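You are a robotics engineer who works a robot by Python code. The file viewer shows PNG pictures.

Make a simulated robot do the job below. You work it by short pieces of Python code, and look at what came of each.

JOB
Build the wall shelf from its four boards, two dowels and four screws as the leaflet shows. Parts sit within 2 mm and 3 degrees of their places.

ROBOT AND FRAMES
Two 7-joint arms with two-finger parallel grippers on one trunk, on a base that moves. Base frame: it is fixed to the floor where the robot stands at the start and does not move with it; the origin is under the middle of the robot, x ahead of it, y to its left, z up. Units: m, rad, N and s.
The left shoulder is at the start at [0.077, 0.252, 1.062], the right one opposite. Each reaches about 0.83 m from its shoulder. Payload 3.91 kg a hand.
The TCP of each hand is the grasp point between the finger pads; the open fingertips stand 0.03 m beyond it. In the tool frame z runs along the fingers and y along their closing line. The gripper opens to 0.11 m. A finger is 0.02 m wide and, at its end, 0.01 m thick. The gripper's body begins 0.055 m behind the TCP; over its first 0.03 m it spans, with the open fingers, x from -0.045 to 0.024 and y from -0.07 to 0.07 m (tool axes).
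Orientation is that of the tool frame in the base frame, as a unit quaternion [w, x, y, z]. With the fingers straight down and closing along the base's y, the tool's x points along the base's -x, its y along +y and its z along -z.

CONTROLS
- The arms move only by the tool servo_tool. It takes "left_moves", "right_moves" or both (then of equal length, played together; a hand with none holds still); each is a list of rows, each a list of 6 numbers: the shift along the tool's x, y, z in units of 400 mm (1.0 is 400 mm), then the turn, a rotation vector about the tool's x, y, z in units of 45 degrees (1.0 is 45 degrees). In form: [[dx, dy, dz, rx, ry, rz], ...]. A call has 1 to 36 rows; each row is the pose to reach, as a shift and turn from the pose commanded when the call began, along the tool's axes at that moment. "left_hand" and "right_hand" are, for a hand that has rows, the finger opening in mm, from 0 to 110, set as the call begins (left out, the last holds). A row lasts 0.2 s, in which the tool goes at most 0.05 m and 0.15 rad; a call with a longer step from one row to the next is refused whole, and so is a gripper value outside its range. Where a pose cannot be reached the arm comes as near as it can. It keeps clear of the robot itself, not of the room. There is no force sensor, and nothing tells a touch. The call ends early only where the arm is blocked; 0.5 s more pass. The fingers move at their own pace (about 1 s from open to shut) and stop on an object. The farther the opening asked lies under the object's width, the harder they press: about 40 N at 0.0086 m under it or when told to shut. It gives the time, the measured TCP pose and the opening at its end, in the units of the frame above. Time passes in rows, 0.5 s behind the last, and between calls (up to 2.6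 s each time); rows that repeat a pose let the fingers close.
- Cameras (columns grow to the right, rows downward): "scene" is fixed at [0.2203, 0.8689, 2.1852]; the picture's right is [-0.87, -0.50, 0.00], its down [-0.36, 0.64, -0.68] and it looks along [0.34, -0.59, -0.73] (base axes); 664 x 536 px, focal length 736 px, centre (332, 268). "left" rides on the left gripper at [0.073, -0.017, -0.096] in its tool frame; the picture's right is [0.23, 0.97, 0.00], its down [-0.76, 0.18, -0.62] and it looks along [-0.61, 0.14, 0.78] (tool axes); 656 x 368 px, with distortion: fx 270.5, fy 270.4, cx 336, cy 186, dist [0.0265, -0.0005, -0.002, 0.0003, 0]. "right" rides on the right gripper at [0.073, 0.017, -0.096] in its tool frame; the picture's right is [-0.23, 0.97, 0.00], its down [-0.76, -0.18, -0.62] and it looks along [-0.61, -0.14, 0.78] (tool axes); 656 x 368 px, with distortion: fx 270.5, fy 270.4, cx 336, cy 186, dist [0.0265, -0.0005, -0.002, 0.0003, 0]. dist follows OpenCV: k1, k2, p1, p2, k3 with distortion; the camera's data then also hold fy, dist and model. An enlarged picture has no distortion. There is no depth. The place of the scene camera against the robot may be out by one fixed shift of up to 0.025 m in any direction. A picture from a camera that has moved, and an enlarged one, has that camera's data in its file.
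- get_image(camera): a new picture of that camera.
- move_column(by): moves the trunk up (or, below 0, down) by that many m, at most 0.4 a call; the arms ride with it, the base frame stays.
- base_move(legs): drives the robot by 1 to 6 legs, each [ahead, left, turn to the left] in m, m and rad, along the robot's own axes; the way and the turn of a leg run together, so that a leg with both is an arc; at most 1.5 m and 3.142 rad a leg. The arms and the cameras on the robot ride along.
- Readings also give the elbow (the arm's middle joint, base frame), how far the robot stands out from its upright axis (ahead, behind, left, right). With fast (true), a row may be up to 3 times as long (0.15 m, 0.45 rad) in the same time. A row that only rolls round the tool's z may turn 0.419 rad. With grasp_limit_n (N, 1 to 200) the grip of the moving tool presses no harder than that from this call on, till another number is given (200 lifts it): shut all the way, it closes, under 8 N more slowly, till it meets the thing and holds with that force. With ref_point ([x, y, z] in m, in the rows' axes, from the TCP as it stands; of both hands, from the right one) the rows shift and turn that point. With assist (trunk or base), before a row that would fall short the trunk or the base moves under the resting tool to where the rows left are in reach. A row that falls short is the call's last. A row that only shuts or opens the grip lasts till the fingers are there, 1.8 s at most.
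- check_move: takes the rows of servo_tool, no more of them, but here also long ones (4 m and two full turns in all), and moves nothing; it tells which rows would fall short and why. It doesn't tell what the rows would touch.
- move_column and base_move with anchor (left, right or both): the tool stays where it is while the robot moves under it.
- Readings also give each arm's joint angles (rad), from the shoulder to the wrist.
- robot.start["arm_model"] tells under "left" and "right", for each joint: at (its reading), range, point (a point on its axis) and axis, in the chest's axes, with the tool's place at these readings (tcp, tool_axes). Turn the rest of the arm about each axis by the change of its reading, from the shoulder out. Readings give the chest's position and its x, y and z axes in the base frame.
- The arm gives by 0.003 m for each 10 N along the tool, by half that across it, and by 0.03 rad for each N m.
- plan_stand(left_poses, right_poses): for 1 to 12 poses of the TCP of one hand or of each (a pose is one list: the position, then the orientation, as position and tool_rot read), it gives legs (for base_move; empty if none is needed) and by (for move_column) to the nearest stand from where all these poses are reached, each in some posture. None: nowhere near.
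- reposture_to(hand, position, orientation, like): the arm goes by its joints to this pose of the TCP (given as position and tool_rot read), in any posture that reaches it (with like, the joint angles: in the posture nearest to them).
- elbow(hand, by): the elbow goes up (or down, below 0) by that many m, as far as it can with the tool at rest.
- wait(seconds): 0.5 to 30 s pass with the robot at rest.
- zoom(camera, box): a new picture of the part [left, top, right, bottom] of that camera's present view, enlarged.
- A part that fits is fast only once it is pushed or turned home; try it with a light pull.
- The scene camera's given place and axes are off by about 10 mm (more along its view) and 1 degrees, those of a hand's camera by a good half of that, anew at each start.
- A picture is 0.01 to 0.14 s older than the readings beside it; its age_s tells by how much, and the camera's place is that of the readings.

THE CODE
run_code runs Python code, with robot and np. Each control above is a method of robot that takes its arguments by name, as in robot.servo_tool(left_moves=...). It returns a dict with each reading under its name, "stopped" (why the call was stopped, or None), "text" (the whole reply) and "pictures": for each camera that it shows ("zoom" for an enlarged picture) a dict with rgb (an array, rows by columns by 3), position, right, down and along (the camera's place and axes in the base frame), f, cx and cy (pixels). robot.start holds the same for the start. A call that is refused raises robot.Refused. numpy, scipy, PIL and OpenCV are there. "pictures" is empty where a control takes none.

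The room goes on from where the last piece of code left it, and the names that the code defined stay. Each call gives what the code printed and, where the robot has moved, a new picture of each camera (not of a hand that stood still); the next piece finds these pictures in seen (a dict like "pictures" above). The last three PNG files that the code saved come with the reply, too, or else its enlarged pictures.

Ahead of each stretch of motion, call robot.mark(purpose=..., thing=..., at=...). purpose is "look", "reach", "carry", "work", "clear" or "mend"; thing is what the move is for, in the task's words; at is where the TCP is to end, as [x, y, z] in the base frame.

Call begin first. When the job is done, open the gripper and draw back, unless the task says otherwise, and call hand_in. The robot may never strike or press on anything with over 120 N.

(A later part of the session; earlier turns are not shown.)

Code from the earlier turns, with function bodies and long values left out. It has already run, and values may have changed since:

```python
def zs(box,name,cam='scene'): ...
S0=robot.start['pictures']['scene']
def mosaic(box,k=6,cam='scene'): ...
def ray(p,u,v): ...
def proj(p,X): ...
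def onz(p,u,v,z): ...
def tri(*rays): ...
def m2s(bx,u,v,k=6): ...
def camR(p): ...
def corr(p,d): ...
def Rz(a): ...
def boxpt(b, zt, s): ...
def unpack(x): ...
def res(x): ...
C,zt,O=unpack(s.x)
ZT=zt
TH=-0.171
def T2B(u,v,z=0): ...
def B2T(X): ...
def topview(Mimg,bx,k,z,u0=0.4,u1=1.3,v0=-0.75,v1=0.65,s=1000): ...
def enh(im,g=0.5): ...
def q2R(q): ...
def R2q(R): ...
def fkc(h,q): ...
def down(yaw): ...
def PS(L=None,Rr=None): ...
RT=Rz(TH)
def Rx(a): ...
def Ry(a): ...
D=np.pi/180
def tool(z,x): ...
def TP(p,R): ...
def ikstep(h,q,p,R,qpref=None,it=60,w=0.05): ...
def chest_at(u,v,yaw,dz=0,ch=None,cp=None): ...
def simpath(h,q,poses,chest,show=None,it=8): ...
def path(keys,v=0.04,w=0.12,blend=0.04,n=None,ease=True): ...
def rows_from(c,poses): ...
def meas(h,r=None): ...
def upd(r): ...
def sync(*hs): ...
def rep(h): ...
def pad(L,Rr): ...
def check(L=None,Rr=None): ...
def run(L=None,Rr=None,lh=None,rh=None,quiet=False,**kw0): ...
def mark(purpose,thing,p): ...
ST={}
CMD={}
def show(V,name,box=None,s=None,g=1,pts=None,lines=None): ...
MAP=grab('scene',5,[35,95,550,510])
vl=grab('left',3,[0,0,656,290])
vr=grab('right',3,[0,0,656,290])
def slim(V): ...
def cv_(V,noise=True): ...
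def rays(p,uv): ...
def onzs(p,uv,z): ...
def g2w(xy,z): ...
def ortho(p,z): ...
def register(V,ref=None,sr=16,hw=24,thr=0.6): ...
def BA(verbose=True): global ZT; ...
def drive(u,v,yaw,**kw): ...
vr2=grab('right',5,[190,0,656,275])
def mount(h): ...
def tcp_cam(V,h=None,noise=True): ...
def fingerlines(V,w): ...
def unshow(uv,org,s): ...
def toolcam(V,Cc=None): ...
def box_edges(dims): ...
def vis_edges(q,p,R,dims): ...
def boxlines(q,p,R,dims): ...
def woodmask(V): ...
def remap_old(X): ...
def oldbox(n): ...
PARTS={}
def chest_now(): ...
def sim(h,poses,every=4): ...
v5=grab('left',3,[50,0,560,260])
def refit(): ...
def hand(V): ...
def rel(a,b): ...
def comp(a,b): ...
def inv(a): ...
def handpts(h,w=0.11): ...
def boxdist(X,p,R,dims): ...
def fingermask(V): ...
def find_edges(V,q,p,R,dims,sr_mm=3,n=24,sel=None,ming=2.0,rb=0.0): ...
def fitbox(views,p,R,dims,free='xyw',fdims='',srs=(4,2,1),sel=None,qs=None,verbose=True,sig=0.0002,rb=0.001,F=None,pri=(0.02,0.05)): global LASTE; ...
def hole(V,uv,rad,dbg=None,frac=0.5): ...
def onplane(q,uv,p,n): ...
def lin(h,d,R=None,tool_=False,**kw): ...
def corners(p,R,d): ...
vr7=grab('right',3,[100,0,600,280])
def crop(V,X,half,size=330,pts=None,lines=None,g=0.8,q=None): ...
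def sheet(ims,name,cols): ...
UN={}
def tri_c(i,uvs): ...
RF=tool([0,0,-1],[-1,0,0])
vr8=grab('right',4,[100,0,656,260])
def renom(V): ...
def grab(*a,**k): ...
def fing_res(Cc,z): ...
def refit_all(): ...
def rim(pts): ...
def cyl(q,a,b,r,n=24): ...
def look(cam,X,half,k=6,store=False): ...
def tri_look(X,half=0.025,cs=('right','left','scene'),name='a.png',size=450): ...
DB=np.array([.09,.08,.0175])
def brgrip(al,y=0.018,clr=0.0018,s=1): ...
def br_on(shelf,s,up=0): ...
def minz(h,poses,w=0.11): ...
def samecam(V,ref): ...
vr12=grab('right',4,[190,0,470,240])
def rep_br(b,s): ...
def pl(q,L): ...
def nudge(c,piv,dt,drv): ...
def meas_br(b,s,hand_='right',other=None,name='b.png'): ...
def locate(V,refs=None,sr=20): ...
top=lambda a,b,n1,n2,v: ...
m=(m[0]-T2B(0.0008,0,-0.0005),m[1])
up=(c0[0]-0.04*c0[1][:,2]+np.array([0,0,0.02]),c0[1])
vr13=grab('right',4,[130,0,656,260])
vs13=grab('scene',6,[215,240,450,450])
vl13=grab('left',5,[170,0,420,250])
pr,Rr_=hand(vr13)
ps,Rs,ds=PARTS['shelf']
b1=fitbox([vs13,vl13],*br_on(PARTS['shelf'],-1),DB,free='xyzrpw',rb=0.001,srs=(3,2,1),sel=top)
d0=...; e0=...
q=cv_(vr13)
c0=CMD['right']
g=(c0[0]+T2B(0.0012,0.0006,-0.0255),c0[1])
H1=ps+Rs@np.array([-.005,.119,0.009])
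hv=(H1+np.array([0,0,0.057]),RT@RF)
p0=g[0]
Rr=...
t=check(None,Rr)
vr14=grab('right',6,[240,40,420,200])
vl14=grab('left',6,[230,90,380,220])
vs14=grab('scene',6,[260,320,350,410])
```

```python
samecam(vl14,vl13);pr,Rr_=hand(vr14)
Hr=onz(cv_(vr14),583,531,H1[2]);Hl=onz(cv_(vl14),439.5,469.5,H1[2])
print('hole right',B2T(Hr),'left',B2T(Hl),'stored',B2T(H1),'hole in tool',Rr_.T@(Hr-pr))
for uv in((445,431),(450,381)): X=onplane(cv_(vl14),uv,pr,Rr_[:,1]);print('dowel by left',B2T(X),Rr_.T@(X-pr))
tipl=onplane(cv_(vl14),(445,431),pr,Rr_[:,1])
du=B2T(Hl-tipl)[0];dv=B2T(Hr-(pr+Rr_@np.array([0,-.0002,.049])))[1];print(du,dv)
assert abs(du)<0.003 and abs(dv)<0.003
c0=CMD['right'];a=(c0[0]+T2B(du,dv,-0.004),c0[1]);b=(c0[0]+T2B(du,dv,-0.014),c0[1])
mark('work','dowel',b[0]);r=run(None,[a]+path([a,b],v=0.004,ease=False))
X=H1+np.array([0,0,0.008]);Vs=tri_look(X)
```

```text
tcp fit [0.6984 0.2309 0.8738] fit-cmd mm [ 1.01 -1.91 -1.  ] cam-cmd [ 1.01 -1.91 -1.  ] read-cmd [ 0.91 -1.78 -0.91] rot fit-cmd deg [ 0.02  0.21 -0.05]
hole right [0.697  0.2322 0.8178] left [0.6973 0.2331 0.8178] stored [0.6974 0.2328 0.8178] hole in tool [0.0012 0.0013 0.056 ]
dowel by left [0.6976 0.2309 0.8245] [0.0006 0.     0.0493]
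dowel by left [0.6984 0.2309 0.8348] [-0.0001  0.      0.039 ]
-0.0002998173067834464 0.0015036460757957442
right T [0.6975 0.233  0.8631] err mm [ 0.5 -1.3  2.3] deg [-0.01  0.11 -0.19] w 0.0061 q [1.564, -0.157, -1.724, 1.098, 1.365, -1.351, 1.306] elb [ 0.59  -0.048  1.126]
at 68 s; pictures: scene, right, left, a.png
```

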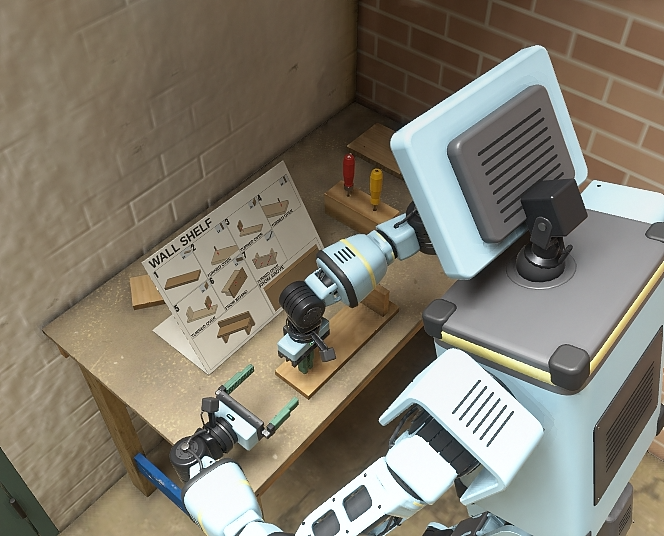

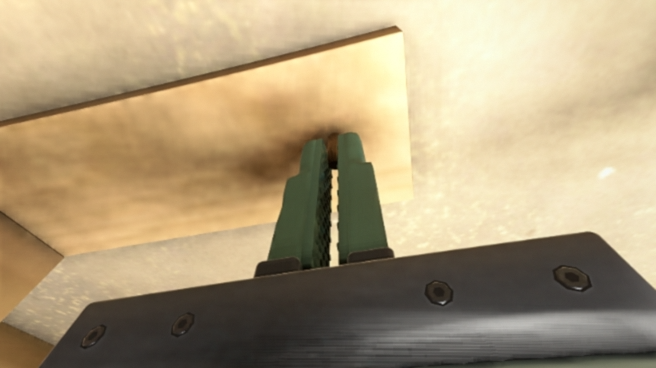

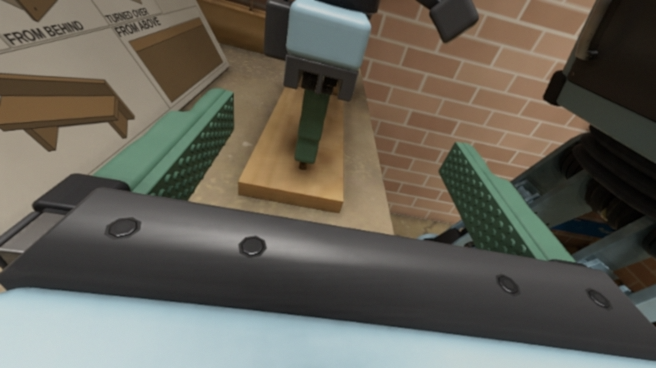

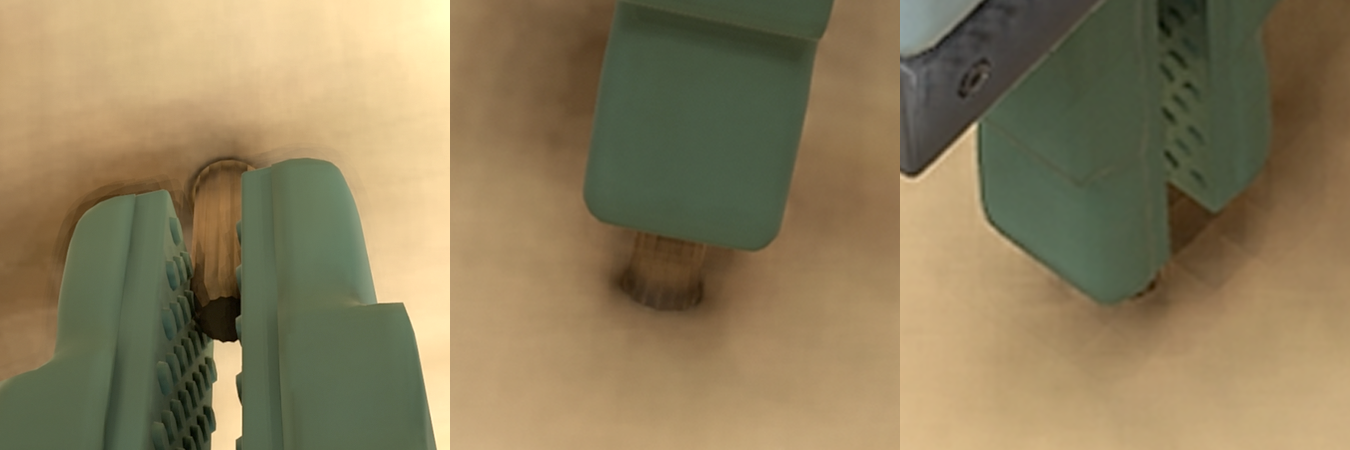

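```python
Rr=lin('right',[-0.0008,0,-0.0185],v=0.005,ease=False)
mark('work','dowel',Rr[-1][0]+np.array([0,0,0.01]));r=run(None,Rr)
Vs=tri_look(X,name='b.png');ims=[];a,b=np.array([-.0004,-.0002,0.0177]),np.array([-.0004,-.0002,0.0477])
for V in(vr14,Vs[0]):
    q=toolcam(V);ims.append(crop(V,np.array([0,0,0.025]),0.014,size=650,q=q,lines=cyl(q,a,b,0.003)[:24],g=0.55,pts=[np.array([-.0034,0,z]) for z in np.arange(0.012,0.0221,0.002)])[0])
sheet(ims,'a.png',2)
```

```text
right T [0.6965 0.2333 0.8527] err mm [ 0.2 -1.  10.4] deg [-0.11 -0.01 -0.19] w 0.0062 q [1.541, -0.169, -1.73, 1.065, 1.349, -1.337, 1.292] elb [ 0.585 -0.042  1.118]
at 70 s; pictures: scene, right, left, b.png, a.png
```

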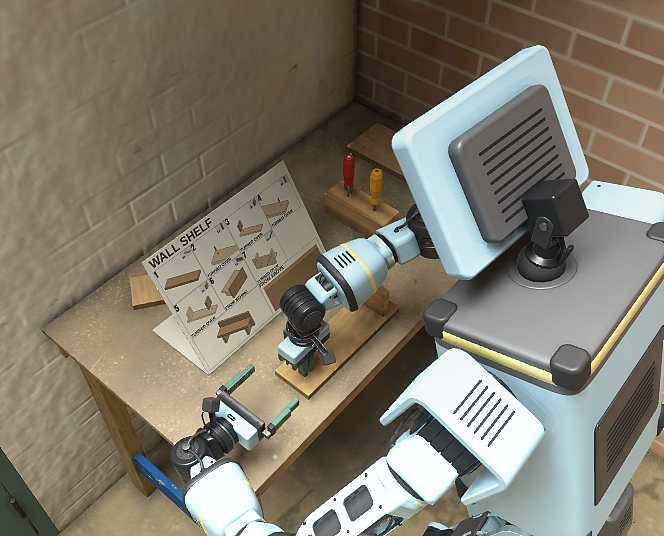

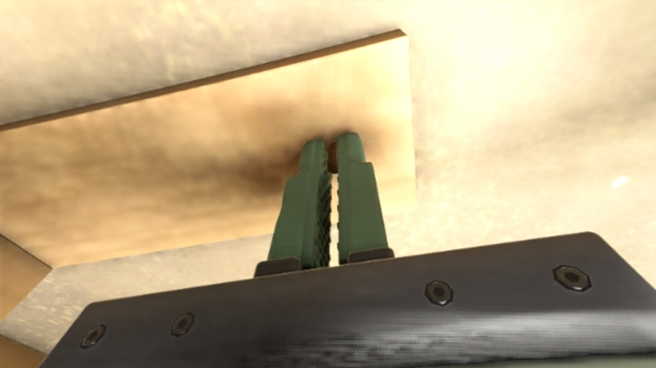

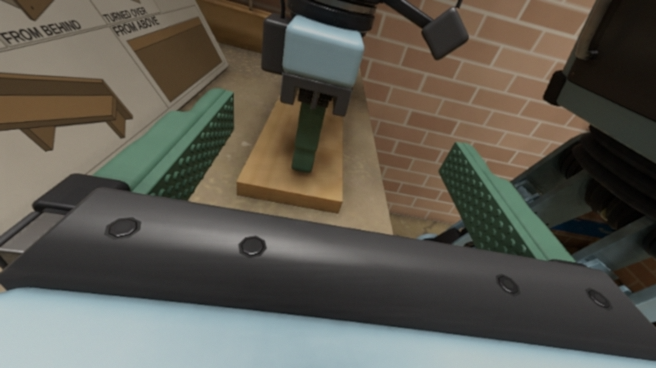

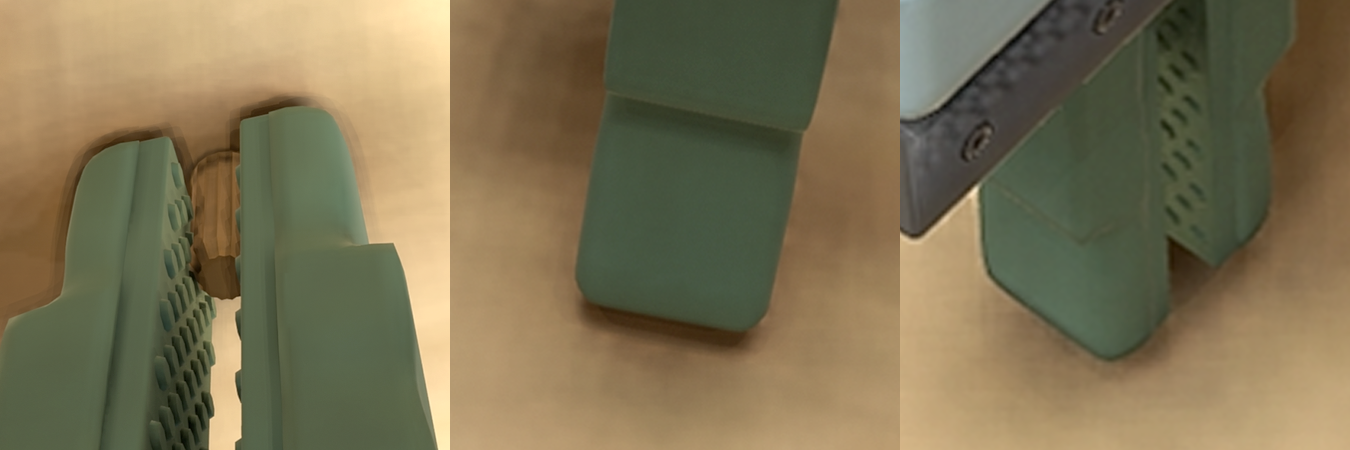

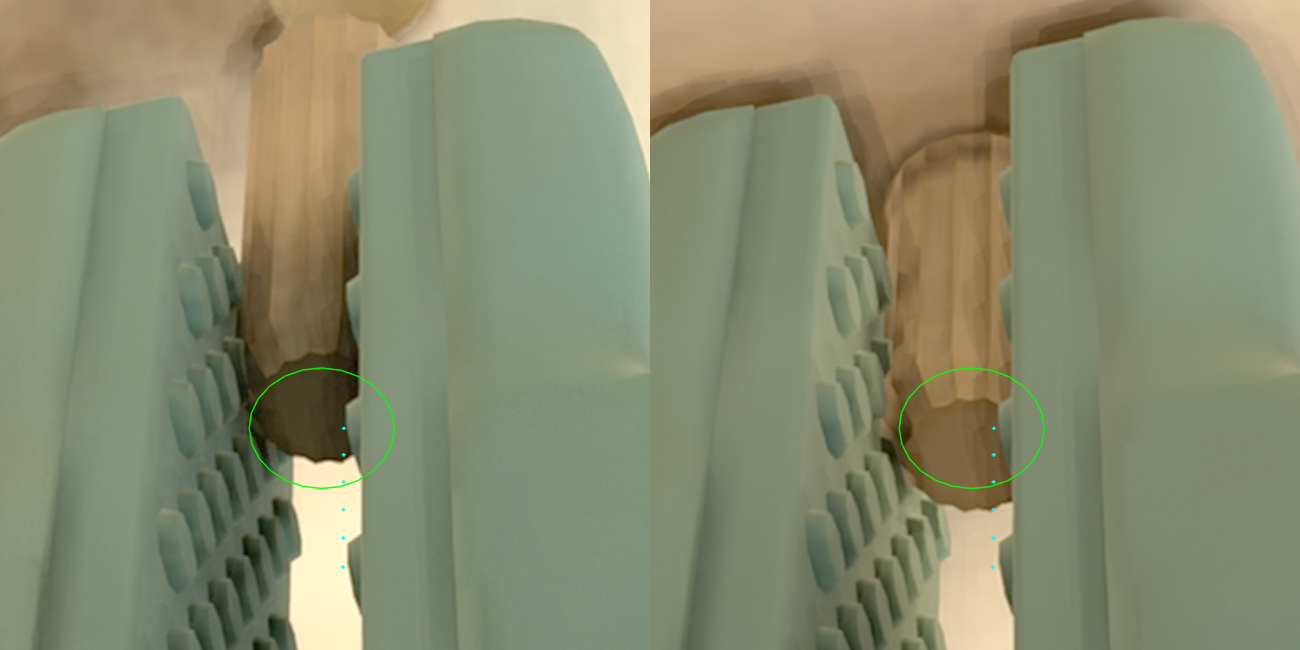

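```python
vsb=grab('scene',6,[110,240,210,340]);qs_=cv_(vsb)
show(vsb,'a.png',s=1.6,g=0.8)
q=cv_(MAP);s0=corr(S0,C['scene'])
for k,uv in {'FL':(208,374),'FR':(332,267),'BL':(152,329.5)}.items(): print(k,B2T(onz(s0,*uv,ZT)))
FLv=B2T(onz(s0,208,374,ZT))[1];FRv=B2T(onz(s0,332,267,ZT))[1]
print('TL',B2T(onplane(s0,(141,263),T2B(0,FLv),RT[:,1])),'TR',B2T(onplane(s0,(283,160),T2B(0,FRv),RT[:,1])))
```

```text
a.png origin (0, 0) scale 1.6
FL [0.8683 0.3654 0.8   ]
FR [ 0.8608 -0.0531  0.8   ]
BL [1.0577 0.3628 0.8   ]
TL [1.0152 0.3654 1.0612] TR [ 1.0068 -0.0531  1.0661]
at 70 s; pictures: a.png
```

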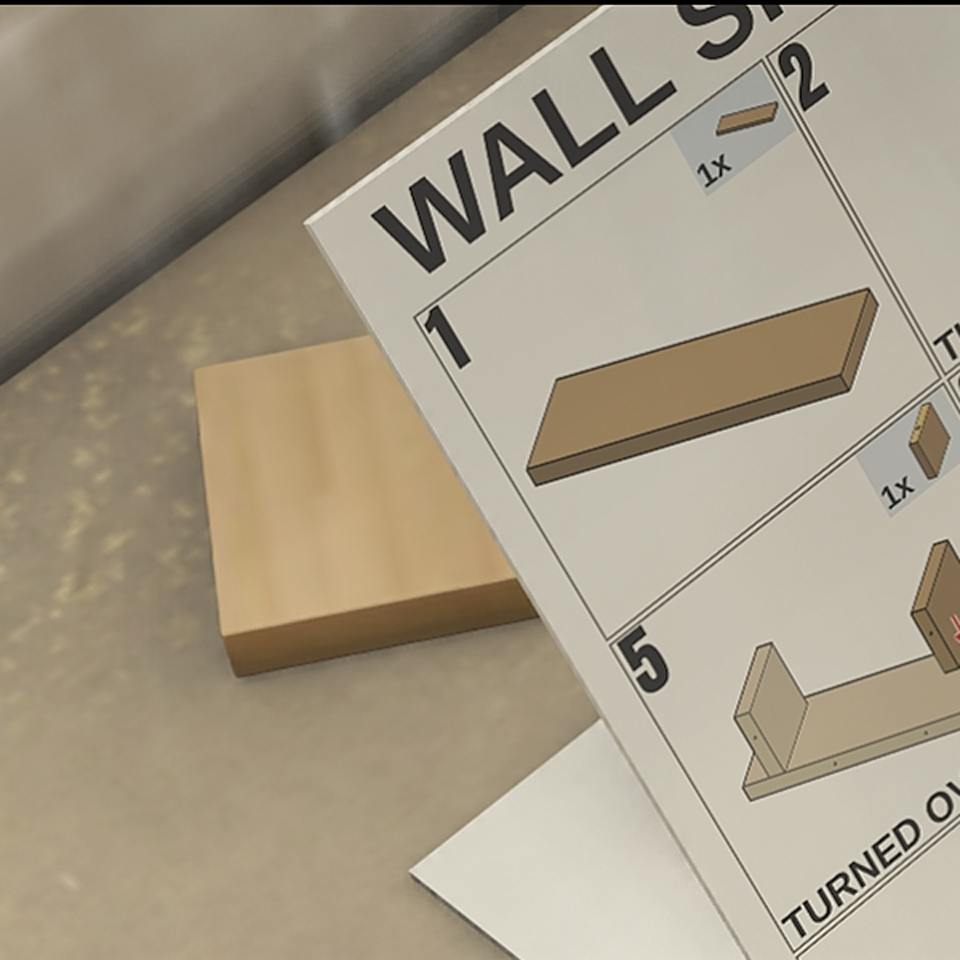

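```python
zt_=ZT+0.018
A_=onz(qs_,*unshow((194,371),(0,0),1.6),zt_);B_=onz(qs_,*unshow((222,635),(0,0),1.6),zt_);C_=onz(qs_,*unshow((514,578),(0,0),1.6),zt_);D_=onz(qs_,*unshow((367,337),(0,0),1.6),zt_)
print(B2T(A_),B2T(B_),B2T(C_),np.linalg.norm(A_-B_),np.linalg.norm(C_-B_))
ex=(A_-B_)/np.linalg.norm(A_-B_);print(np.degrees(np.arctan2(B2T(ex)[1],B2T(ex)[0])))
R2_=np.stack([ex,np.cross([0,0,1],ex),[0,0,1]],1);p2_=(A_+B_)/2-R2_[:,1]*0.04;p2_[2]=ZT+.009
print(B2T(p2_),B2T(corners(p2_,R2_,DB))if 0 else [np.round(B2T(c)[:2],3) for c in corners(p2_,R2_,DB)[::2]])
show(vsb,'a.png',s=1.6,g=0.8,lines=boxlines(qs_,p2_,R2_,DB))
```

```text
[1.2057 0.3007 0.818 ] [1.1333 0.3523 0.818 ] [1.0918 0.2945 0.818 ] 0.0888551925818757 0.07114547156289287
-35.44802935495338
[1.1463 0.2939 0.809 ] [array([1.086, 0.287]), array([1.133, 0.353]), array([1.16 , 0.235]), array([1.206, 0.3  ])]
a.png origin (0, 0) scale 1.6
at 70 s; pictures: a.png
```

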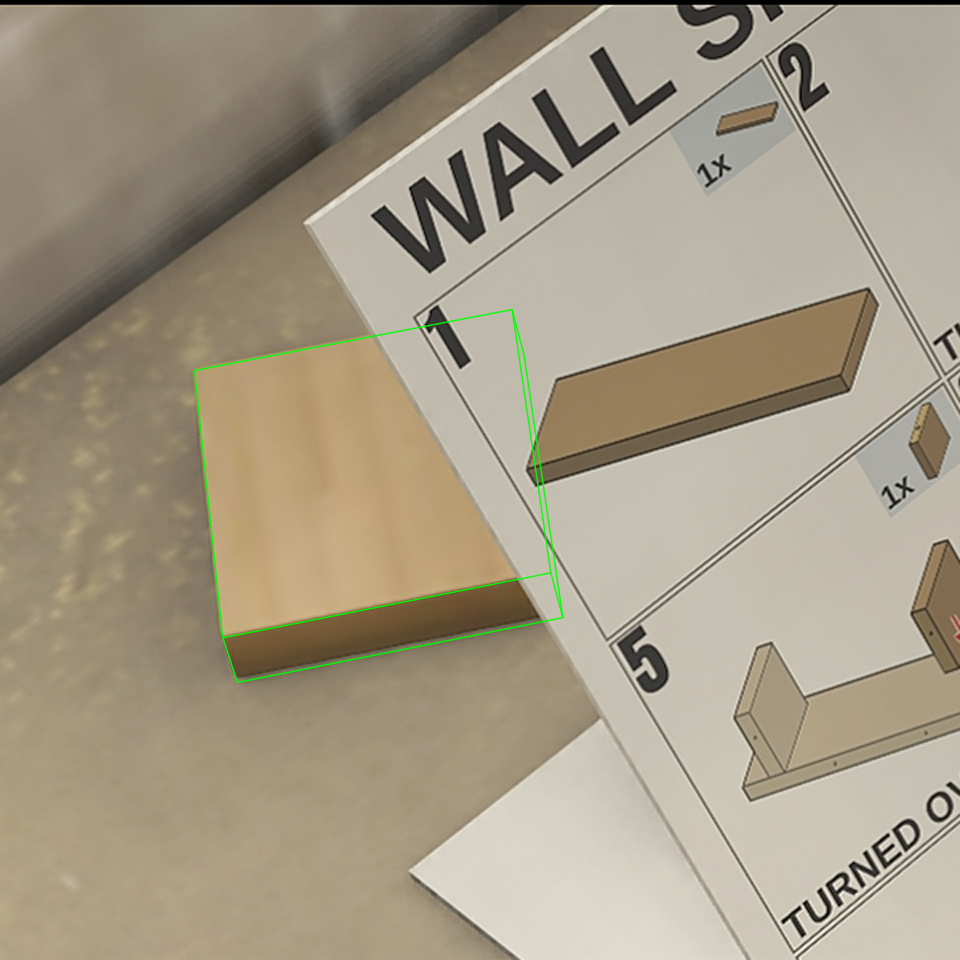

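```python
PB2=(p2_,R2_)
base_local=lambda: (Rz(-ST['robot x, y, heading'][2])@np.array(ST['chest axes']).T, Rz(-ST['robot x, y, heading'][2])@(np.array(ST['chest position'])-np.r_[ST['robot x, y, heading'][:2],0]))
CHl,CPl=base_local()
def stand(u,v,yaw): return chest_at(u,v,yaw,0,CHl,CPl)
def segd(a,b,c,d):
    A=np.linspace(a,b,25);B_=np.linspace(c,d,40);return np.linalg.norm(A[:,None]-B_[None],axis=2).min()
LE=[(T2B(0.868,0.365,0.8),T2B(1.015,0.365,1.063)),(T2B(1.015,0.365,1.063),T2B(1.007,-0.053,1.065))]
def simr(h,q,keys,chest,tag=''):
    for a,b in zip(keys[:-1],keys[1:]):
        o=simpath(h,q,path([a,b]),chest);q=o[-1][0]
        cl=min(min(segd(x[3][i],x[3][j],*e) for e in LE for i,j in((3,5),(5,6))) for x in o)
        print(tag,h,np.round(q,2),'err',round(max(x[1] for x in o),4),'elb',np.round(B2T(o[-1][3][3]),2),'wr',np.round(B2T(o[-1][3][5]),2),'leaflet',round(cl,3))
    return q
def carryover(pose,s0,s1):
    f=lambda s:(T2B(s[0],s[1]),Rz(TH+s[2]));return comp(f(s1),rel(f(s0),pose))
x,y,h=ST['robot x, y, heading'];S1=(*B2T([x,y,0])[:2],h-TH);S2=(0.62,0.82,-np.pi/2);S3=(0.30,0.24,0)
gL=(np.array([0,-0.018,-.009+0.0025+0.03]),tool([0,0,-1],[0,1,0]))
GL=comp(PB2,gL);HVL=(GL[0]+R2_@np.array([0,0.03,0.08]),GL[1])
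carL2=(T2B(0.93,0.47,1.10),GL[1]);carL1=carryover(carL2,S2,S1);print('left carry',B2T(carL1[0]))
ql=simr('left',ST['left_joint angles'],[CMD['left'],carL1],stand(*S1),'S1')
ql=simr('left',ql,[carL2,(T2B(1.13,0.40,1.03),GL[1]),HVL,GL,HVL,(T2B(1.10,0.45,1.0),GL[1])],stand(*S2),'S2')
LEAN=25*D
zR=np.array([-np.sin(LEAN),-np.cos(LEAN),0]);gR=(np.array([-0.01,0.017,0])+(0.023-0.03)*zR,tool(zR,[1,0,0]))
zb=np.array([-.707,.707,0]);x0=np.cross([0,0,1],zb);Rh=np.stack([x0/np.linalg.norm(x0),[0,0,1],zb/np.linalg.norm(zb)],1)@Rz(LEAN)
BH=TP([0.70,0.26,1.0],Rh);HL=comp(BH,gL);HR=comp(BH,gR);print(B2T(HL[0]),B2T(HR[0]),B2T(HR[1][:,2]))
ql=simr('left',ql,[carryover((T2B(1.10,0.45,1.0),GL[1]),S2,S3),HL],stand(*S3),'S3')
parkR=carryover((HR[0]+np.array([0,0,0.085])+T2B(-0.02,-0.12),HR[1]),S3,S1);print('park',B2T(parkR[0]))
qr=simr('right',ST['right_joint angles'],[CMD['right'],parkR],stand(*S1),'S1')
FR=comp(br_on(PARTS['shelf'],1,0.026),gR);FR0=comp(br_on(PARTS['shelf'],1,0),gR)
def tipped(a,uf):  # shelf pose tipped by a, lowest front edge on the bench at u=uf
    R=RT@Ry(-a);c=np.array([-.05,0,-.009 if a<np.pi/2 else .009]);return T2B(uf,0.114,ZT)+(T2B(0,0,0) if a<np.pi/2 else 0)-R@c,R
gS=rel(PARTS['shelf'][:2],FR0)
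qr=simr('right',qr,[carryover(parkR,S1,S3),HR,FR,FR0,comp(tipped(45*D,0.71),gS),comp(tipped(97*D,0.745),gS)],stand(*S3),'S3')
print(minz('right',[comp(tipped(97*D,0.745),gS)],0.018))
P=seen['right'] if 0 else None
print('far bench foot',B2T(onz(cv_(vr12),1080,452,0)))
```

```text
left carry [0.5936 0.437  1.1   ]
S1 left [ 1.96  1.24 -1.47  2.26 -1.4   1.71 -2.73] err 0.0 elb [0.41 0.68 1.24] wr [0.59 0.44 1.29] leaflet 0.266
S2 left [ 1.75  1.41 -1.47  1.71 -1.59  1.58 -3.  ] err 0.0002 elb [1.19 0.7  1.22] wr [1.13 0.4  1.22] leaflet 0.146
S2 left [ 1.61  1.06 -1.59  1.13 -1.58  1.32 -3.  ] err 0.0004 elb [1.14 0.6  1.18] wr [1.15 0.3  1.1 ] leaflet 0.134
S2 left [ 1.47  0.87 -1.56  0.86 -1.57  1.2  -3.  ] err 0.0005 elb [1.1  0.57 1.13] wr [1.14 0.28 1.02] leaflet 0.11
S2 left [ 1.61  1.06 -1.58  1.13 -1.59  1.32 -3.  ] err 0.0005 elb [1.14 0.6  1.18] wr [1.15 0.3  1.1 ] leaflet 0.113
S2 left [ 1.65  1.52 -1.46  1.95 -1.61  1.49 -3.  ] err 0.0003 elb [1.2  0.74 1.22] wr [1.1  0.45 1.19] leaflet 0.115
[0.678  0.2712 0.9837] [0.7115 0.2715 1.0182] [ 0.  0. -1.]
S3 left [ 2.27 -0.4  -2.57  2.36 -2.86  2.01 -2.48] err 0.1336 elb [0.62 0.34 1.32] wr [0.49 0.3  1.05] leaflet 0.379
park [0.6363 0.0386 1.1032]
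S1 right [ 2.09  0.51 -1.63  1.98  1.79 -1.55  0.68] err 0.0 elb [ 0.58 -0.26  1.29] wr [0.64 0.04 1.29] leaflet 0.277
S3 right [ 1.92  0.14 -1.69  1.67  1.63 -1.46  0.74] err 0.0 elb [ 0.67 -0.03  1.24] wr [0.71 0.27 1.21] leaflet 0.315
S3 right [ 1.59  0.18 -1.64  1.39  1.75 -1.56 -1.92] err 0.0 elb [ 0.65 -0.04  1.13] wr [0.78 0.23 1.08] leaflet 0.232
S3 right [ 1.54  0.17 -1.65  1.35  1.71 -1.53 -1.95] err 0.0 elb [ 0.65 -0.04  1.12] wr [0.78 0.23 1.05] leaflet 0.232
S3 right [ 1.61  0.24 -1.81  1.95  0.89 -1.46 -1.32] err 0.0 elb [ 0.65 -0.07  1.14] wr [0.62 0.23 1.07] leaflet 0.237
S3 right [ 0.7   0.27 -1.52  1.83 -0.82 -1.53 -1.59] err 0.0 elb [ 0.47 -0.07  0.92] wr [0.5  0.23 0.9 ] leaflet 0.334
[0.014]
far bench foot [-0.5672  4.0196  0.    ]
at 70 s; pictures: none, as the robot has not moved
```

```python
Vb=grab('scene',3,[100,400,664,536],store=False);q=cv_(Vb)
x,y,h=ST['robot x, y, heading'];L_=[]
for z in(0.0,0.25):
    P=[np.array([x,y,z])+Rz(h)@np.array([a,b,0]) for a,b in((.28,.28),(.28,-.28),(-.28,-.28),(-.28,.28),(.28,.28))]
    L_+=[(proj(q,a)[0],proj(q,b)[0]) for a,b in zip(P[:-1],P[1:])]
show(Vb,'a.png',lines=L_,g=0.7)
for V,uv in((vl,unshow((766,124),(0,0),.7114)),(vl,unshow((748,120),(0,0),.7114)),(vr,unshow((1172,84),(0,0),.7114)),(vr,unshow((1193,84),(0,0),.7114)),(vr,unshow((1159,119),(0,0),.7114))): print('leg foot',B2T(onz(cv_(V),*uv,0)))
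print('table FL',B2T(onz(s0,244,504,ZT)),'far-left',B2T(onz(s0,42,328,ZT)),'wall foot',B2T(onz(s0,60,530,0)),B2T(onz(s0,110,490,0)))
for uv in((470,20),(530,60),(600,40)): pass
show(v5,'b.png',box=[1100,0,1530,600],g=0.7,s=1.5);show(vr7,'c.png',box=[1100,0,1500,400],g=0.7,s=1.5)
```

```text
a.png origin (0, 0) scale 0.8274
leg foot [0.6351 0.4954 0.    ]
leg foot [0.6426 0.4578 0.    ]
leg foot [ 0.642   0.4613 -0.    ]
leg foot [0.6448 0.5035 0.    ]
leg foot [0.7073 0.4613 0.    ]
table FL [0.5972 0.5294 0.8   ] far-left [1.2582 0.5232 0.8   ] wall foot [1.2732 0.7307 0.    ] [1.2586 0.5537 0.    ]
b.png origin (1100, 0) scale 1.5
c.png origin (1100, 0) scale 1.5
at 70 s; pictures: a.png, b.png, c.png
```

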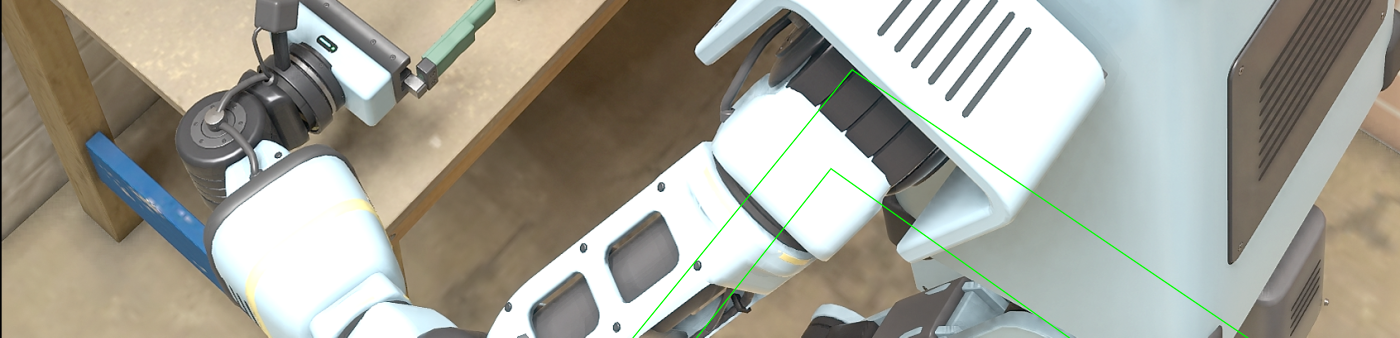

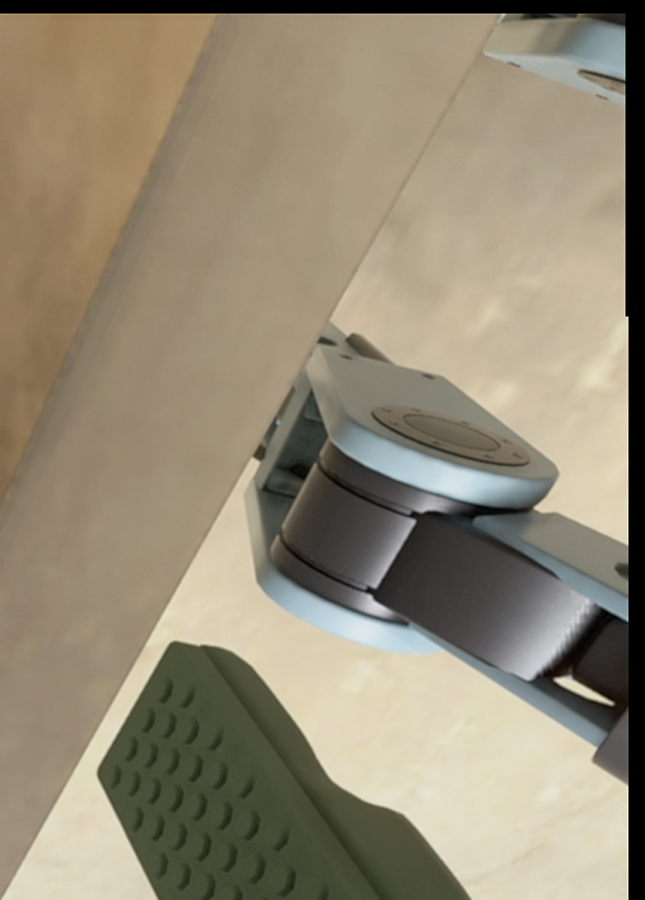

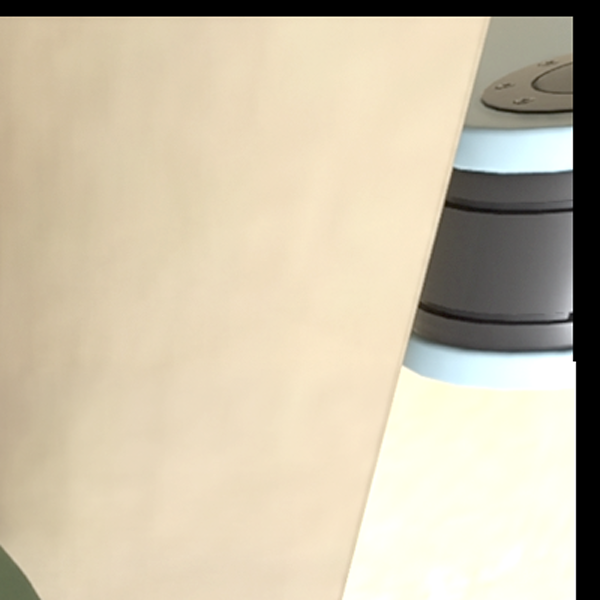

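```python
for vv in(0.2,0.24,0.28): print('knee front by scene',B2T(onplane(q,unshow((803,330),(0,0),.8274),T2B(0,vv),RT[:,1])),'by left cam',B2T(onplane(cv_(v5),unshow((280,545),(1100,0),1.5),T2B(0,vv+0.04),RT[:,1])))
S2=(0.58,0.79,-95*D)
gL=(np.array([0,-0.018,-.009+0.0025+0.03]),tool([0,0,-1],[0,-1,0]))
GL=comp(PB2,gL);HVL=(GL[0]+R2_@np.array([0,0.005,0.08]),GL[1])
carL2=(T2B(0.86,0.46,1.10),GL[1]);carL1=carryover(carL2,S2,S1);print('left carry',B2T(carL1[0]))
ql=simr('left',ST['left_joint angles'],[CMD['left'],carL1],stand(*S1),'S1')
ql=simr('left',ql,[carL2,(T2B(1.12,0.40,1.05),GL[1]),HVL,GL,HVL,(T2B(1.11,0.45,1.0),GL[1]),(T2B(0.9,0.5,1.05),GL[1])],stand(*S2),'S2')
for psi in(135,160,180):
  zb=Rz((180-psi)*D)@np.array([0,1,0]);x0=np.cross([0,0,1],zb);Rh=np.stack([x0,[0,0,1],zb],1)@Rz(LEAN)
  BH=TP([0.72,0.28,1.0],Rh);HL=comp(BH,gL);HR=comp(BH,gR)
  simr('left',ql,[carryover((T2B(0.9,0.5,1.05),GL[1]),S2,S3),HL],stand(*S3),'S3 %d'%psi)
  simr('right',qr*0+np.array([2.09,0.51,-1.63,1.98,1.79,-1.55,0.68]),[carryover(parkR,S1,S3),HR],stand(*S3),'S3 %d'%psi)
```

```text
knee front by scene [0.3637 0.2    0.405 ] by left cam [0.3866 0.24   0.4951]
knee front by scene [0.3467 0.24   0.5075] by left cam [0.3087 0.28   0.3753]
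knee front by scene [0.3297 0.28   0.6099] by left cam [0.2308 0.32   0.2555]
left carry [0.548  0.4346 1.1   ]
S1 left [ 1.71  1.31 -1.15  2.41 -1.38  1.78  0.58] err 0.0 elb [0.39 0.69 1.22] wr [0.55 0.43 1.29] leaflet 0.271
S2 left [ 1.38  1.67 -1.1   1.79 -1.52  1.57 -0.4 ] err 0.0 elb [1.16 0.71 1.24] wr [1.12 0.4  1.24] leaflet 0.149
S2 left [ 1.35  1.24 -1.25  1.2  -1.66  1.37 -0.59] err 0.0 elb [1.12 0.58 1.17] wr [1.14 0.28 1.1 ] leaflet 0.122
S2 left [ 1.29  1.12 -1.36  1.03 -1.62  1.19 -0.64] err 0.0 elb [1.1  0.56 1.14] wr [1.14 0.28 1.02] leaflet 0.109
S2 left [ 1.43  1.24 -1.37  1.2  -1.62  1.34 -0.59] err 0.0 elb [1.12 0.58 1.17] wr [1.14 0.28 1.1 ] leaflet 0.11
S2 left [ 1.23  1.83 -1.18  1.97 -1.52  1.32 -0.36] err 0.0 elb [1.16 0.75 1.27] wr [1.11 0.45 1.19] leaflet 0.114
S2 left [ 1.    1.57 -0.64  2.51 -1.51  1.62  0.44] err 0.009 elb [1.15 0.68 1.22] wr [0.91 0.49 1.24] leaflet 0.137
S3 135 left [ 2.29 -0.4  -2.57  2.37 -2.86  1.98  0.73] err 0.1092 elb [0.62 0.34 1.33] wr [0.49 0.3  1.05] leaflet 0.382
S3 135 right [ 1.9   0.07 -1.68  1.54  1.63 -1.47  0.67] err 0.0 elb [ 0.67 -0.01  1.24] wr [0.73 0.29 1.21] leaflet 0.296
S3 160 left [ 0.84  0.89 -1.15  2.03 -0.19  0.2   1.48] err 0.0047 elb [0.47 0.73 1.03] wr [0.64 0.48 0.98] leaflet 0.279
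S3 160 right [ 1.9   0.09 -1.68  1.54  1.63 -1.47  1.1 ] err 0.0 elb [ 0.67 -0.01  1.24] wr [0.74 0.29 1.21] leaflet 0.292
S3 180 left [ 1.1   0.84 -1.32  1.79 -0.27  0.66  1.66] err 0.0045 elb [0.52 0.72 1.06] wr [0.71 0.49 0.98] leaflet 0.237
S3 180 right [ 1.9   0.1  -1.68  1.55  1.63 -1.47  1.44] err 0.0 elb [ 0.67 -0.02  1.24] wr [0.74 0.28 1.21] leaflet 0.291
at 70 s; pictures: none, as the robot has not moved
```

```python
m=meas('right')
mark('clear','dowel',m[0]);run(None,path([CMD['right'],(CMD['right'][0]+np.array([0,0,0.0105]),CMD['right'][1])],n=2,ease=False))
S2=(0.55,0.75,-95*D)
carL2=(T2B(0.92,0.47,1.05),Rz(55*D)@GL[1]);carL1=carryover(carL2,S2,S1);print('left carry',B2T(carL1[0]),B2T(carL1[1][:,0]))
ql=simr('left',ST['left_joint angles'],[CMD['left'],carL1],stand(*S1),'S1')
ql=simr('left',ql,[carL2,(T2B(1.12,0.40,1.0),GL[1]),HVL,GL],stand(*S2),'S2')
c0=CMD['right'];parkR=TP([0.64,0.05,1.08],RF)
Rr=[c0,c0]+path([c0,(c0[0]+np.array([0,0,0.07]),c0[1]),parkR],v=0.04)
L=path([CMD['left'],carL1],v=0.04,w=0.13)
t=check(L,Rr);print(t,len(L),len(Rr));print(minz('left',L))
```

```text
right T [0.6962 0.2352 0.8532] err mm [-0.   0.9  0.4] deg [ 0.11  0.01 -0.19] w 0.0061 q [1.543, -0.162, -1.726, 1.08, 1.347, -1.339, 1.3] elb [ 0.587 -0.045  1.12 ]
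left carry [0.49   0.5197 1.05  ] [0.9083 0.4182 0.    ]
S1 left [ 0.42  2.25 -0.44  2.51 -1.3   0.9   1.06] err 0.0277 elb [0.27 0.64 1.42] wr [0.49 0.52 1.24] leaflet 0.272
S2 left [ 0.65  1.92 -0.79  1.82 -1.33  1.12 -0.53] err 0.0 elb [1.12 0.68 1.32] wr [1.12 0.4  1.19] leaflet 0.114
S2 left [ 0.87  1.29 -0.67  1.28 -1.78  1.45 -0.64] err 0.0 elb [1.1  0.59 1.15] wr [1.14 0.28 1.1 ] leaflet 0.118
S2 left [ 1.    1.22 -1.02  1.12 -1.7   1.23 -0.68] err 0.0 elb [1.09 0.56 1.13] wr [1.14 0.28 1.02] leaflet 0.105
left hand would fall short: row 17, 18, 19, 20 (row 17: joint 2, 4 at its end (1 is at the shoulder); short by 0.012 m and 0.105 rad; another posture of the arm reaches the last pose; with assist the robot looks for a place from which the rows are in reach) 21 12
[0.071 0.081 0.087 0.093 0.101 0.11  0.118 0.121 0.125 0.13  0.135 0.141 0.148 0.156 0.165 0.175 0.185 0.196 0.208 0.217 0.22 ]
at 70 s; pictures: scene, left
```

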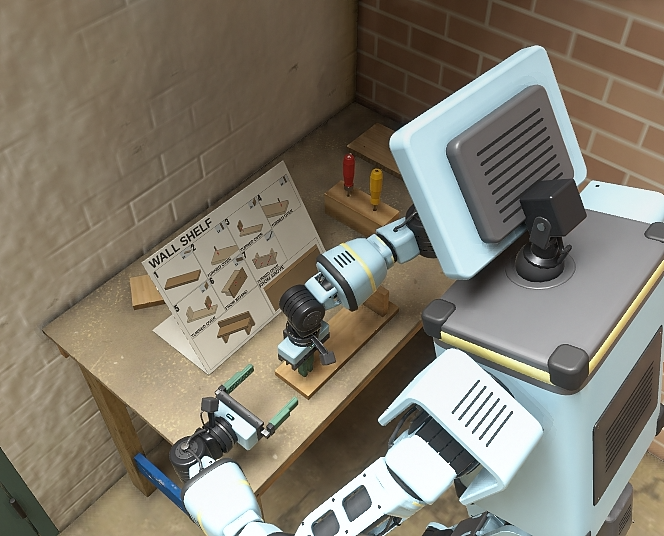

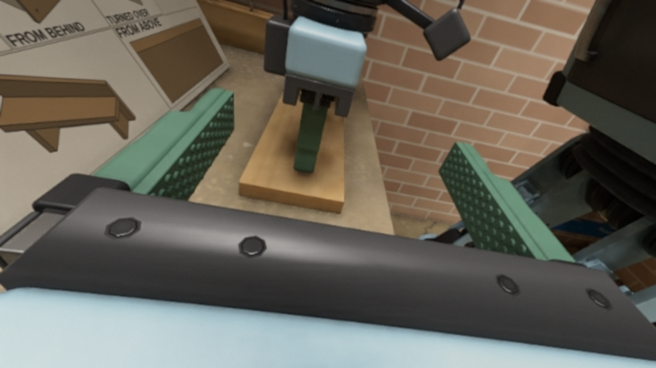

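```python
carL2=(T2B(1.09,0.47,1.0),GL[1]);carL1=carryover(carL2,S2,S1);print('left carry',B2T(carL1[0]),B2T(carL1[1][:,0]))
ql=simr('left',ST['left_joint angles'],[CMD['left'],carL1],stand(*S1),'S1')
ql=simr('left',ql,[carL2,HVL,GL],stand(*S2),'S2')
L=path([CMD['left'],carL1],v=0.04,w=0.13)
t=check(L,Rr);print(t,len(L),len(Rr));print(minz('left',L));assert 'every row' in t
mark('clear','dowel',parkR[0]);r=run(L,Rr,rh=50);print(r['stands out'])
```

```text
left carry [0.4747 0.689  1.    ] [ 0.8636 -0.5042  0.    ]
S1 left [ 0.39  2.27 -0.9   2.1  -1.1   0.69 -0.61] err 0.0 elb [0.27 0.65 1.42] wr [0.47 0.69 1.19] leaflet 0.274
S2 left [ 0.81  1.27 -0.57  1.28 -1.82  1.48 -0.65] err 0.0 elb [1.1  0.59 1.14] wr [1.14 0.28 1.1 ] leaflet 0.104
S2 left [ 0.97  1.21 -0.97  1.12 -1.72  1.24 -0.68] err 0.0 elb [1.09 0.57 1.13] wr [1.14 0.28 1.02] leaflet 0.105
every row is in reach 16 12
[0.072 0.084 0.093 0.103 0.111 0.113 0.115 0.119 0.123 0.129 0.135 0.143 0.151 0.16  0.167 0.17 ]
left T [0.4741 0.6887 0.9996] err mm [-0.6 -0.3 -0.4] deg [-0.25 -0.07  0.09] w 0.1098 q [0.035, 2.484, -0.881, 2.1, -0.482, 0.419, -1.115] elb [0.357 0.594 1.458]
right T [0.6397 0.0506 1.0815] err mm [-0.3  0.6  1.5] deg [-0.12  0.1  -0.07] w 0.0498 q [1.899, 0.473, -1.482, 1.97, 1.658, -1.658, 1.51] elb [ 0.59  -0.254  1.241]
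[0.442, 0.28, 0.632, 0.438]
at 74 s; pictures: scene, right, left
```

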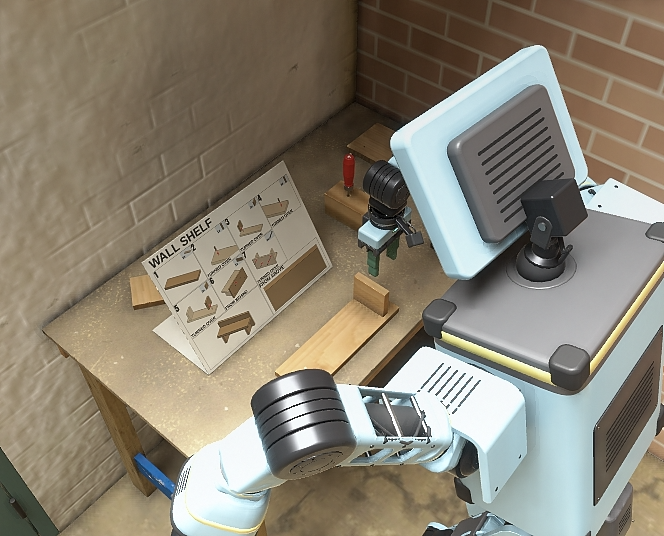

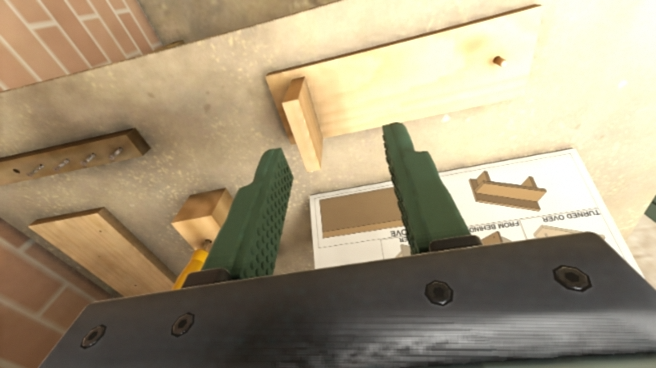

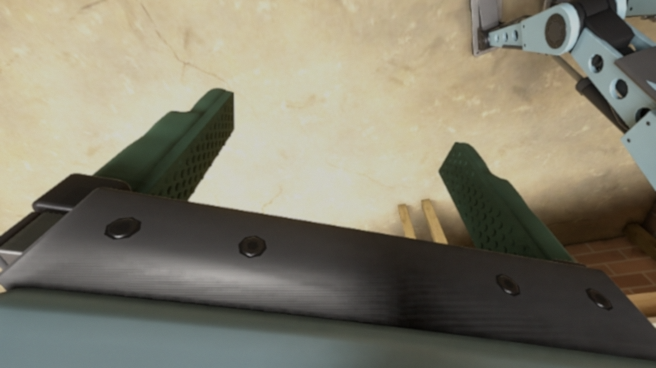

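```python
ql_=corr(seen['left'],C['left'])
print('other bench feet',B2T(onz(ql_,403,206,0)),B2T(onz(ql_,427,201,0)),'own foot',B2T(onz(ql_,474,55,0)))
vr15=grab('right',4,[150,0,600,200]);register(vr15,thr=0.5);register(vr15,vs13,thr=0.5);BA(False)
vs15=grab('scene',6,[270,260,420,380])
PARTS['shelf']=fitbox([vs15,vr15],*PARTS['shelf'],free='xyw',rb=0.0013,srs=(4,2,1));ps,Rs,ds=PARTS['shelf']
b1=fitbox([vs15,vr15],*br_on(PARTS['shelf'],-1),DB,free='xyzrpw',rb=0.001,srs=(3,2,1),sel=top);rep_br(b1,-1)
H1=ps+Rs@np.array([-.005,.119,0.009]);q=cv_(vr15)
sheet([crop(vr15,H1+[0,0,.009],0.015,size=440,lines=cyl(q,H1,H1+[0,0,.0175],0.004)+cyl(q,H1+[0,0,.0185],H1,0.003)[:24],g=1.5)[0]],'a.png',1)
mark('reach','bracket board',carL2[0]);r=drive(*S2);rep('left');rep('right');print(r['stands out'])
```

```text
other bench feet [-0.5259  0.6249  0.    ] [-0.527  0.497  0.   ] own foot [0.1522 0.2659 0.    ]
view 35 right ref 0 matches 109 inl 101 rms mm 0.072 mean shift mm [-0.0826 -0.4036]
view 35 right ref 29 matches 185 inl 146 rms mm 0.123 mean shift mm [-0.417  -0.3238]
fit [0.6999 0.115  0.8088] rv deg [ 0.    0.   -0.83] dims [ 99.95 320.13  17.48] n [81, 122] med mm 0.055 moved [-0.52  1.25  2.17] sd [0.02 0.03 0.26]
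fit [ 0.7032 -0.0039  0.8578] rv deg [89.76 -0.63 -0.66] dims [90.  80.  17.5] n [129, 128] med mm 0.088 moved [-0.    0.22  0.25 -4.23  0.3   0.06] sd [0.06 0.06 0.15 1.46 1.44 0.69]
hole vs dowel base mm [-0.01  0.05  0.25] rot deg [-0.24  0.01  0.  ]
base [0.436  0.6933 0.    ] -1.409 stopped in leg 1: the robot was blocked (the scanner: something stands in the base's way); the commanded pose is now the measured one
left T [1.029  0.561  1.0006] err mm [0. 0. 0.] deg [0. 0. 0.] w 0.1098 q [0.035, 2.484, -0.88, 2.1, -0.482, 0.417, -1.115] elb [0.92  0.665 1.459]
right T [0.425  0.2974 1.0799] err mm [0. 0. 0.] deg [0. 0. 0.] w 0.0498 q [1.899, 0.473, -1.482, 1.972, 1.658, -1.658, 1.51] elb [0.122 0.296 1.239]
[0.442, 0.28, 0.631, 0.438]
at 84 s; pictures: scene, right, left, a.png
```

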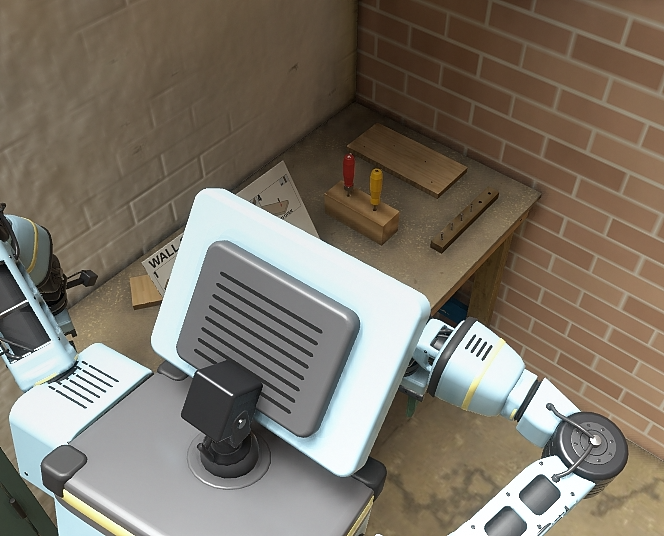

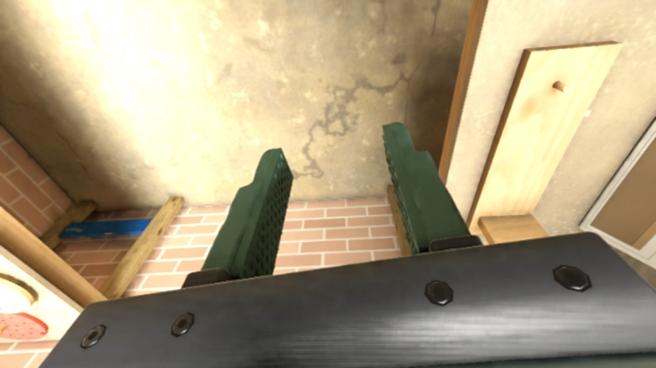

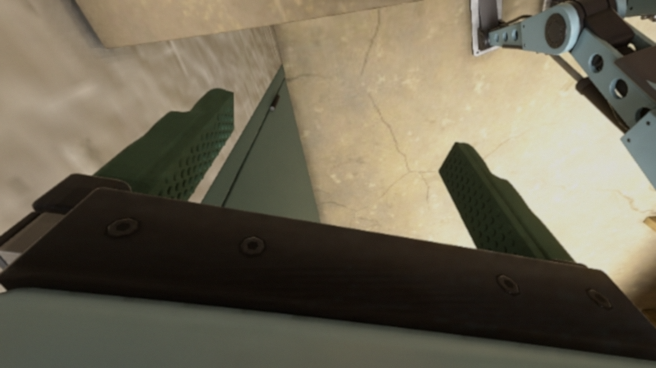

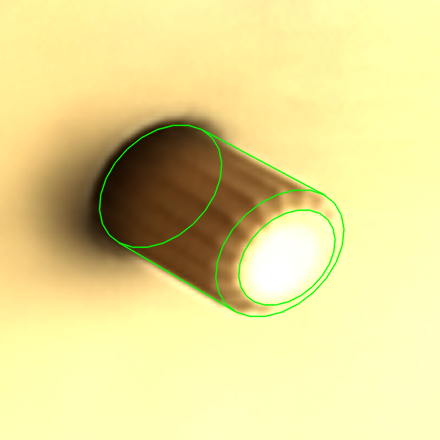

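```python
print(r['text'])
V=grab('left',3,[200,0,656,260],store=False);show(V,'a.png',g=0.7)
x,y,h=ST['robot x, y, heading'];Sx=(*B2T([x,y,0])[:2],h-TH)
ql_=corr(seen['left'],C['left'])
for uv in((474,55),(471,2),(500,48)): print('foot in robot frame',Rz(-h)@(onz(ql_,*uv,0.02)-[x,y,0]))
print('leg in robot frame',Rz(-h)@(T2B(0.642,0.5)-[x,y,0]),'top corner',Rz(-h)@(T2B(0.597,0.53)-[x,y,0]))
print('wall/door foot',B2T(onz(ql_,283,66,0)),B2T(onz(ql_,320,220,0)),B2T(onz(ql_,274,27,0)))
print(PS([HVL,GL]))
for S in((0.58,0.82,-95*D),(0.60,0.83,-100*D),(0.60,0.82,-95*D)):
    c=carryover(CMD['left'],Sx,S);print(S,B2T(c[0]));simr('left',ST['left_joint angles'],[c,HVL,GL],stand(*S))
```

```text
clock: 83.8
left_position: [1.1095, 0.3777, 1.0006]
left_tool_rot: [-0.003, -0.493, 0.87, 0.0]
left_width: 0.1098
left_joint angles: [0.035, 2.484, -0.88, 2.1, -0.482, 0.417, -1.115]
left_elbow: [1.02, 0.4984, 1.4586]
right_position: [0.4694, 0.2207, 1.0799]
right_tool_rot: [-0.001, 0.712, 0.702, 0.0]
right_width: 0.0498
right_joint angles: [1.899, 0.473, -1.482, 1.972, 1.658, -1.658, 1.51]
right_elbow: [0.1705, 0.2711, 1.2392]
trunk travel left (down, up): [-0.477, 0.038]
robot x, y, heading: [0.5476, 0.609, -1.58]
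stands out: [0.442, 0.28, 0.631, 0.438]
chest position: [0.5463, 0.599, 1.2279]
chest axes: [[-0.0085, -0.9618, -0.2736], [1.0, -0.0089, 0.0], [-0.0024, -0.2736, 0.9618]]
stopped in leg 1: the robot was blocked (the scanner: something stands in the base's way); the commanded pose is now the measured one
a.png origin (0, 0) scale 1.0234
foot in robot frame [-0.0945  0.1477  0.02  ]
foot in robot frame [0.0735 0.1591 0.02  ]
foot in robot frame [-0.0993  0.061   0.02  ]
leg in robot frame [0.224  0.1722 0.    ] top corner [0.1871 0.1326 0.    ]
wall/door foot [1.2661 0.7498 0.    ] [1.2761 1.5864 0.    ] [1.2632 0.622  0.    ]
legs: [[-0.075, 0.225, 0.0], [0.0, 0.0, -0.262]] by: -0.1
(0.58, 0.82, -1.6580627893946132) [1.1222 0.5456 1.0006]
 left [-0.96  2.23  0.33  1.03 -0.75  0.94 -0.83] err 0.0 elb [1.06 0.53 1.27] wr [1.14 0.28 1.1 ] leaflet 0.12
 left [-1.15  2.36  0.26  0.84 -0.42  0.83 -1.01] err 0.0427 elb [1.03 0.5  1.23] wr [1.13 0.27 1.06] leaflet 0.1
(0.6, 0.83, -1.7453292519943295) [1.1162 0.5094 1.0006]
 left [-0.84  2.12  0.25  1.15 -0.83  0.91 -0.75] err 0.0 elb [1.08 0.53 1.28] wr [1.14 0.28 1.1 ] leaflet 0.118
 left [-1.15  2.24  0.25  0.97 -0.53  0.77 -0.91] err 0.0 elb [1.05 0.5  1.22] wr [1.14 0.28 1.02] leaflet 0.097
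(0.6, 0.82, -1.6580627893946132) [1.1422 0.5456 1.0006]
 left [-0.93  2.23  0.33  1.1  -0.8   0.92 -0.76] err 0.0 elb [1.08 0.53 1.27] wr [1.14 0.28 1.1 ] leaflet 0.125
 left [-1.15  2.35  0.29  0.92 -0.52  0.8  -0.91] err 0.0235 elb [1.05 0.5  1.23] wr [1.14 0.27 1.04] leaflet 0.102
at 84 s; pictures: scene, a.png
```

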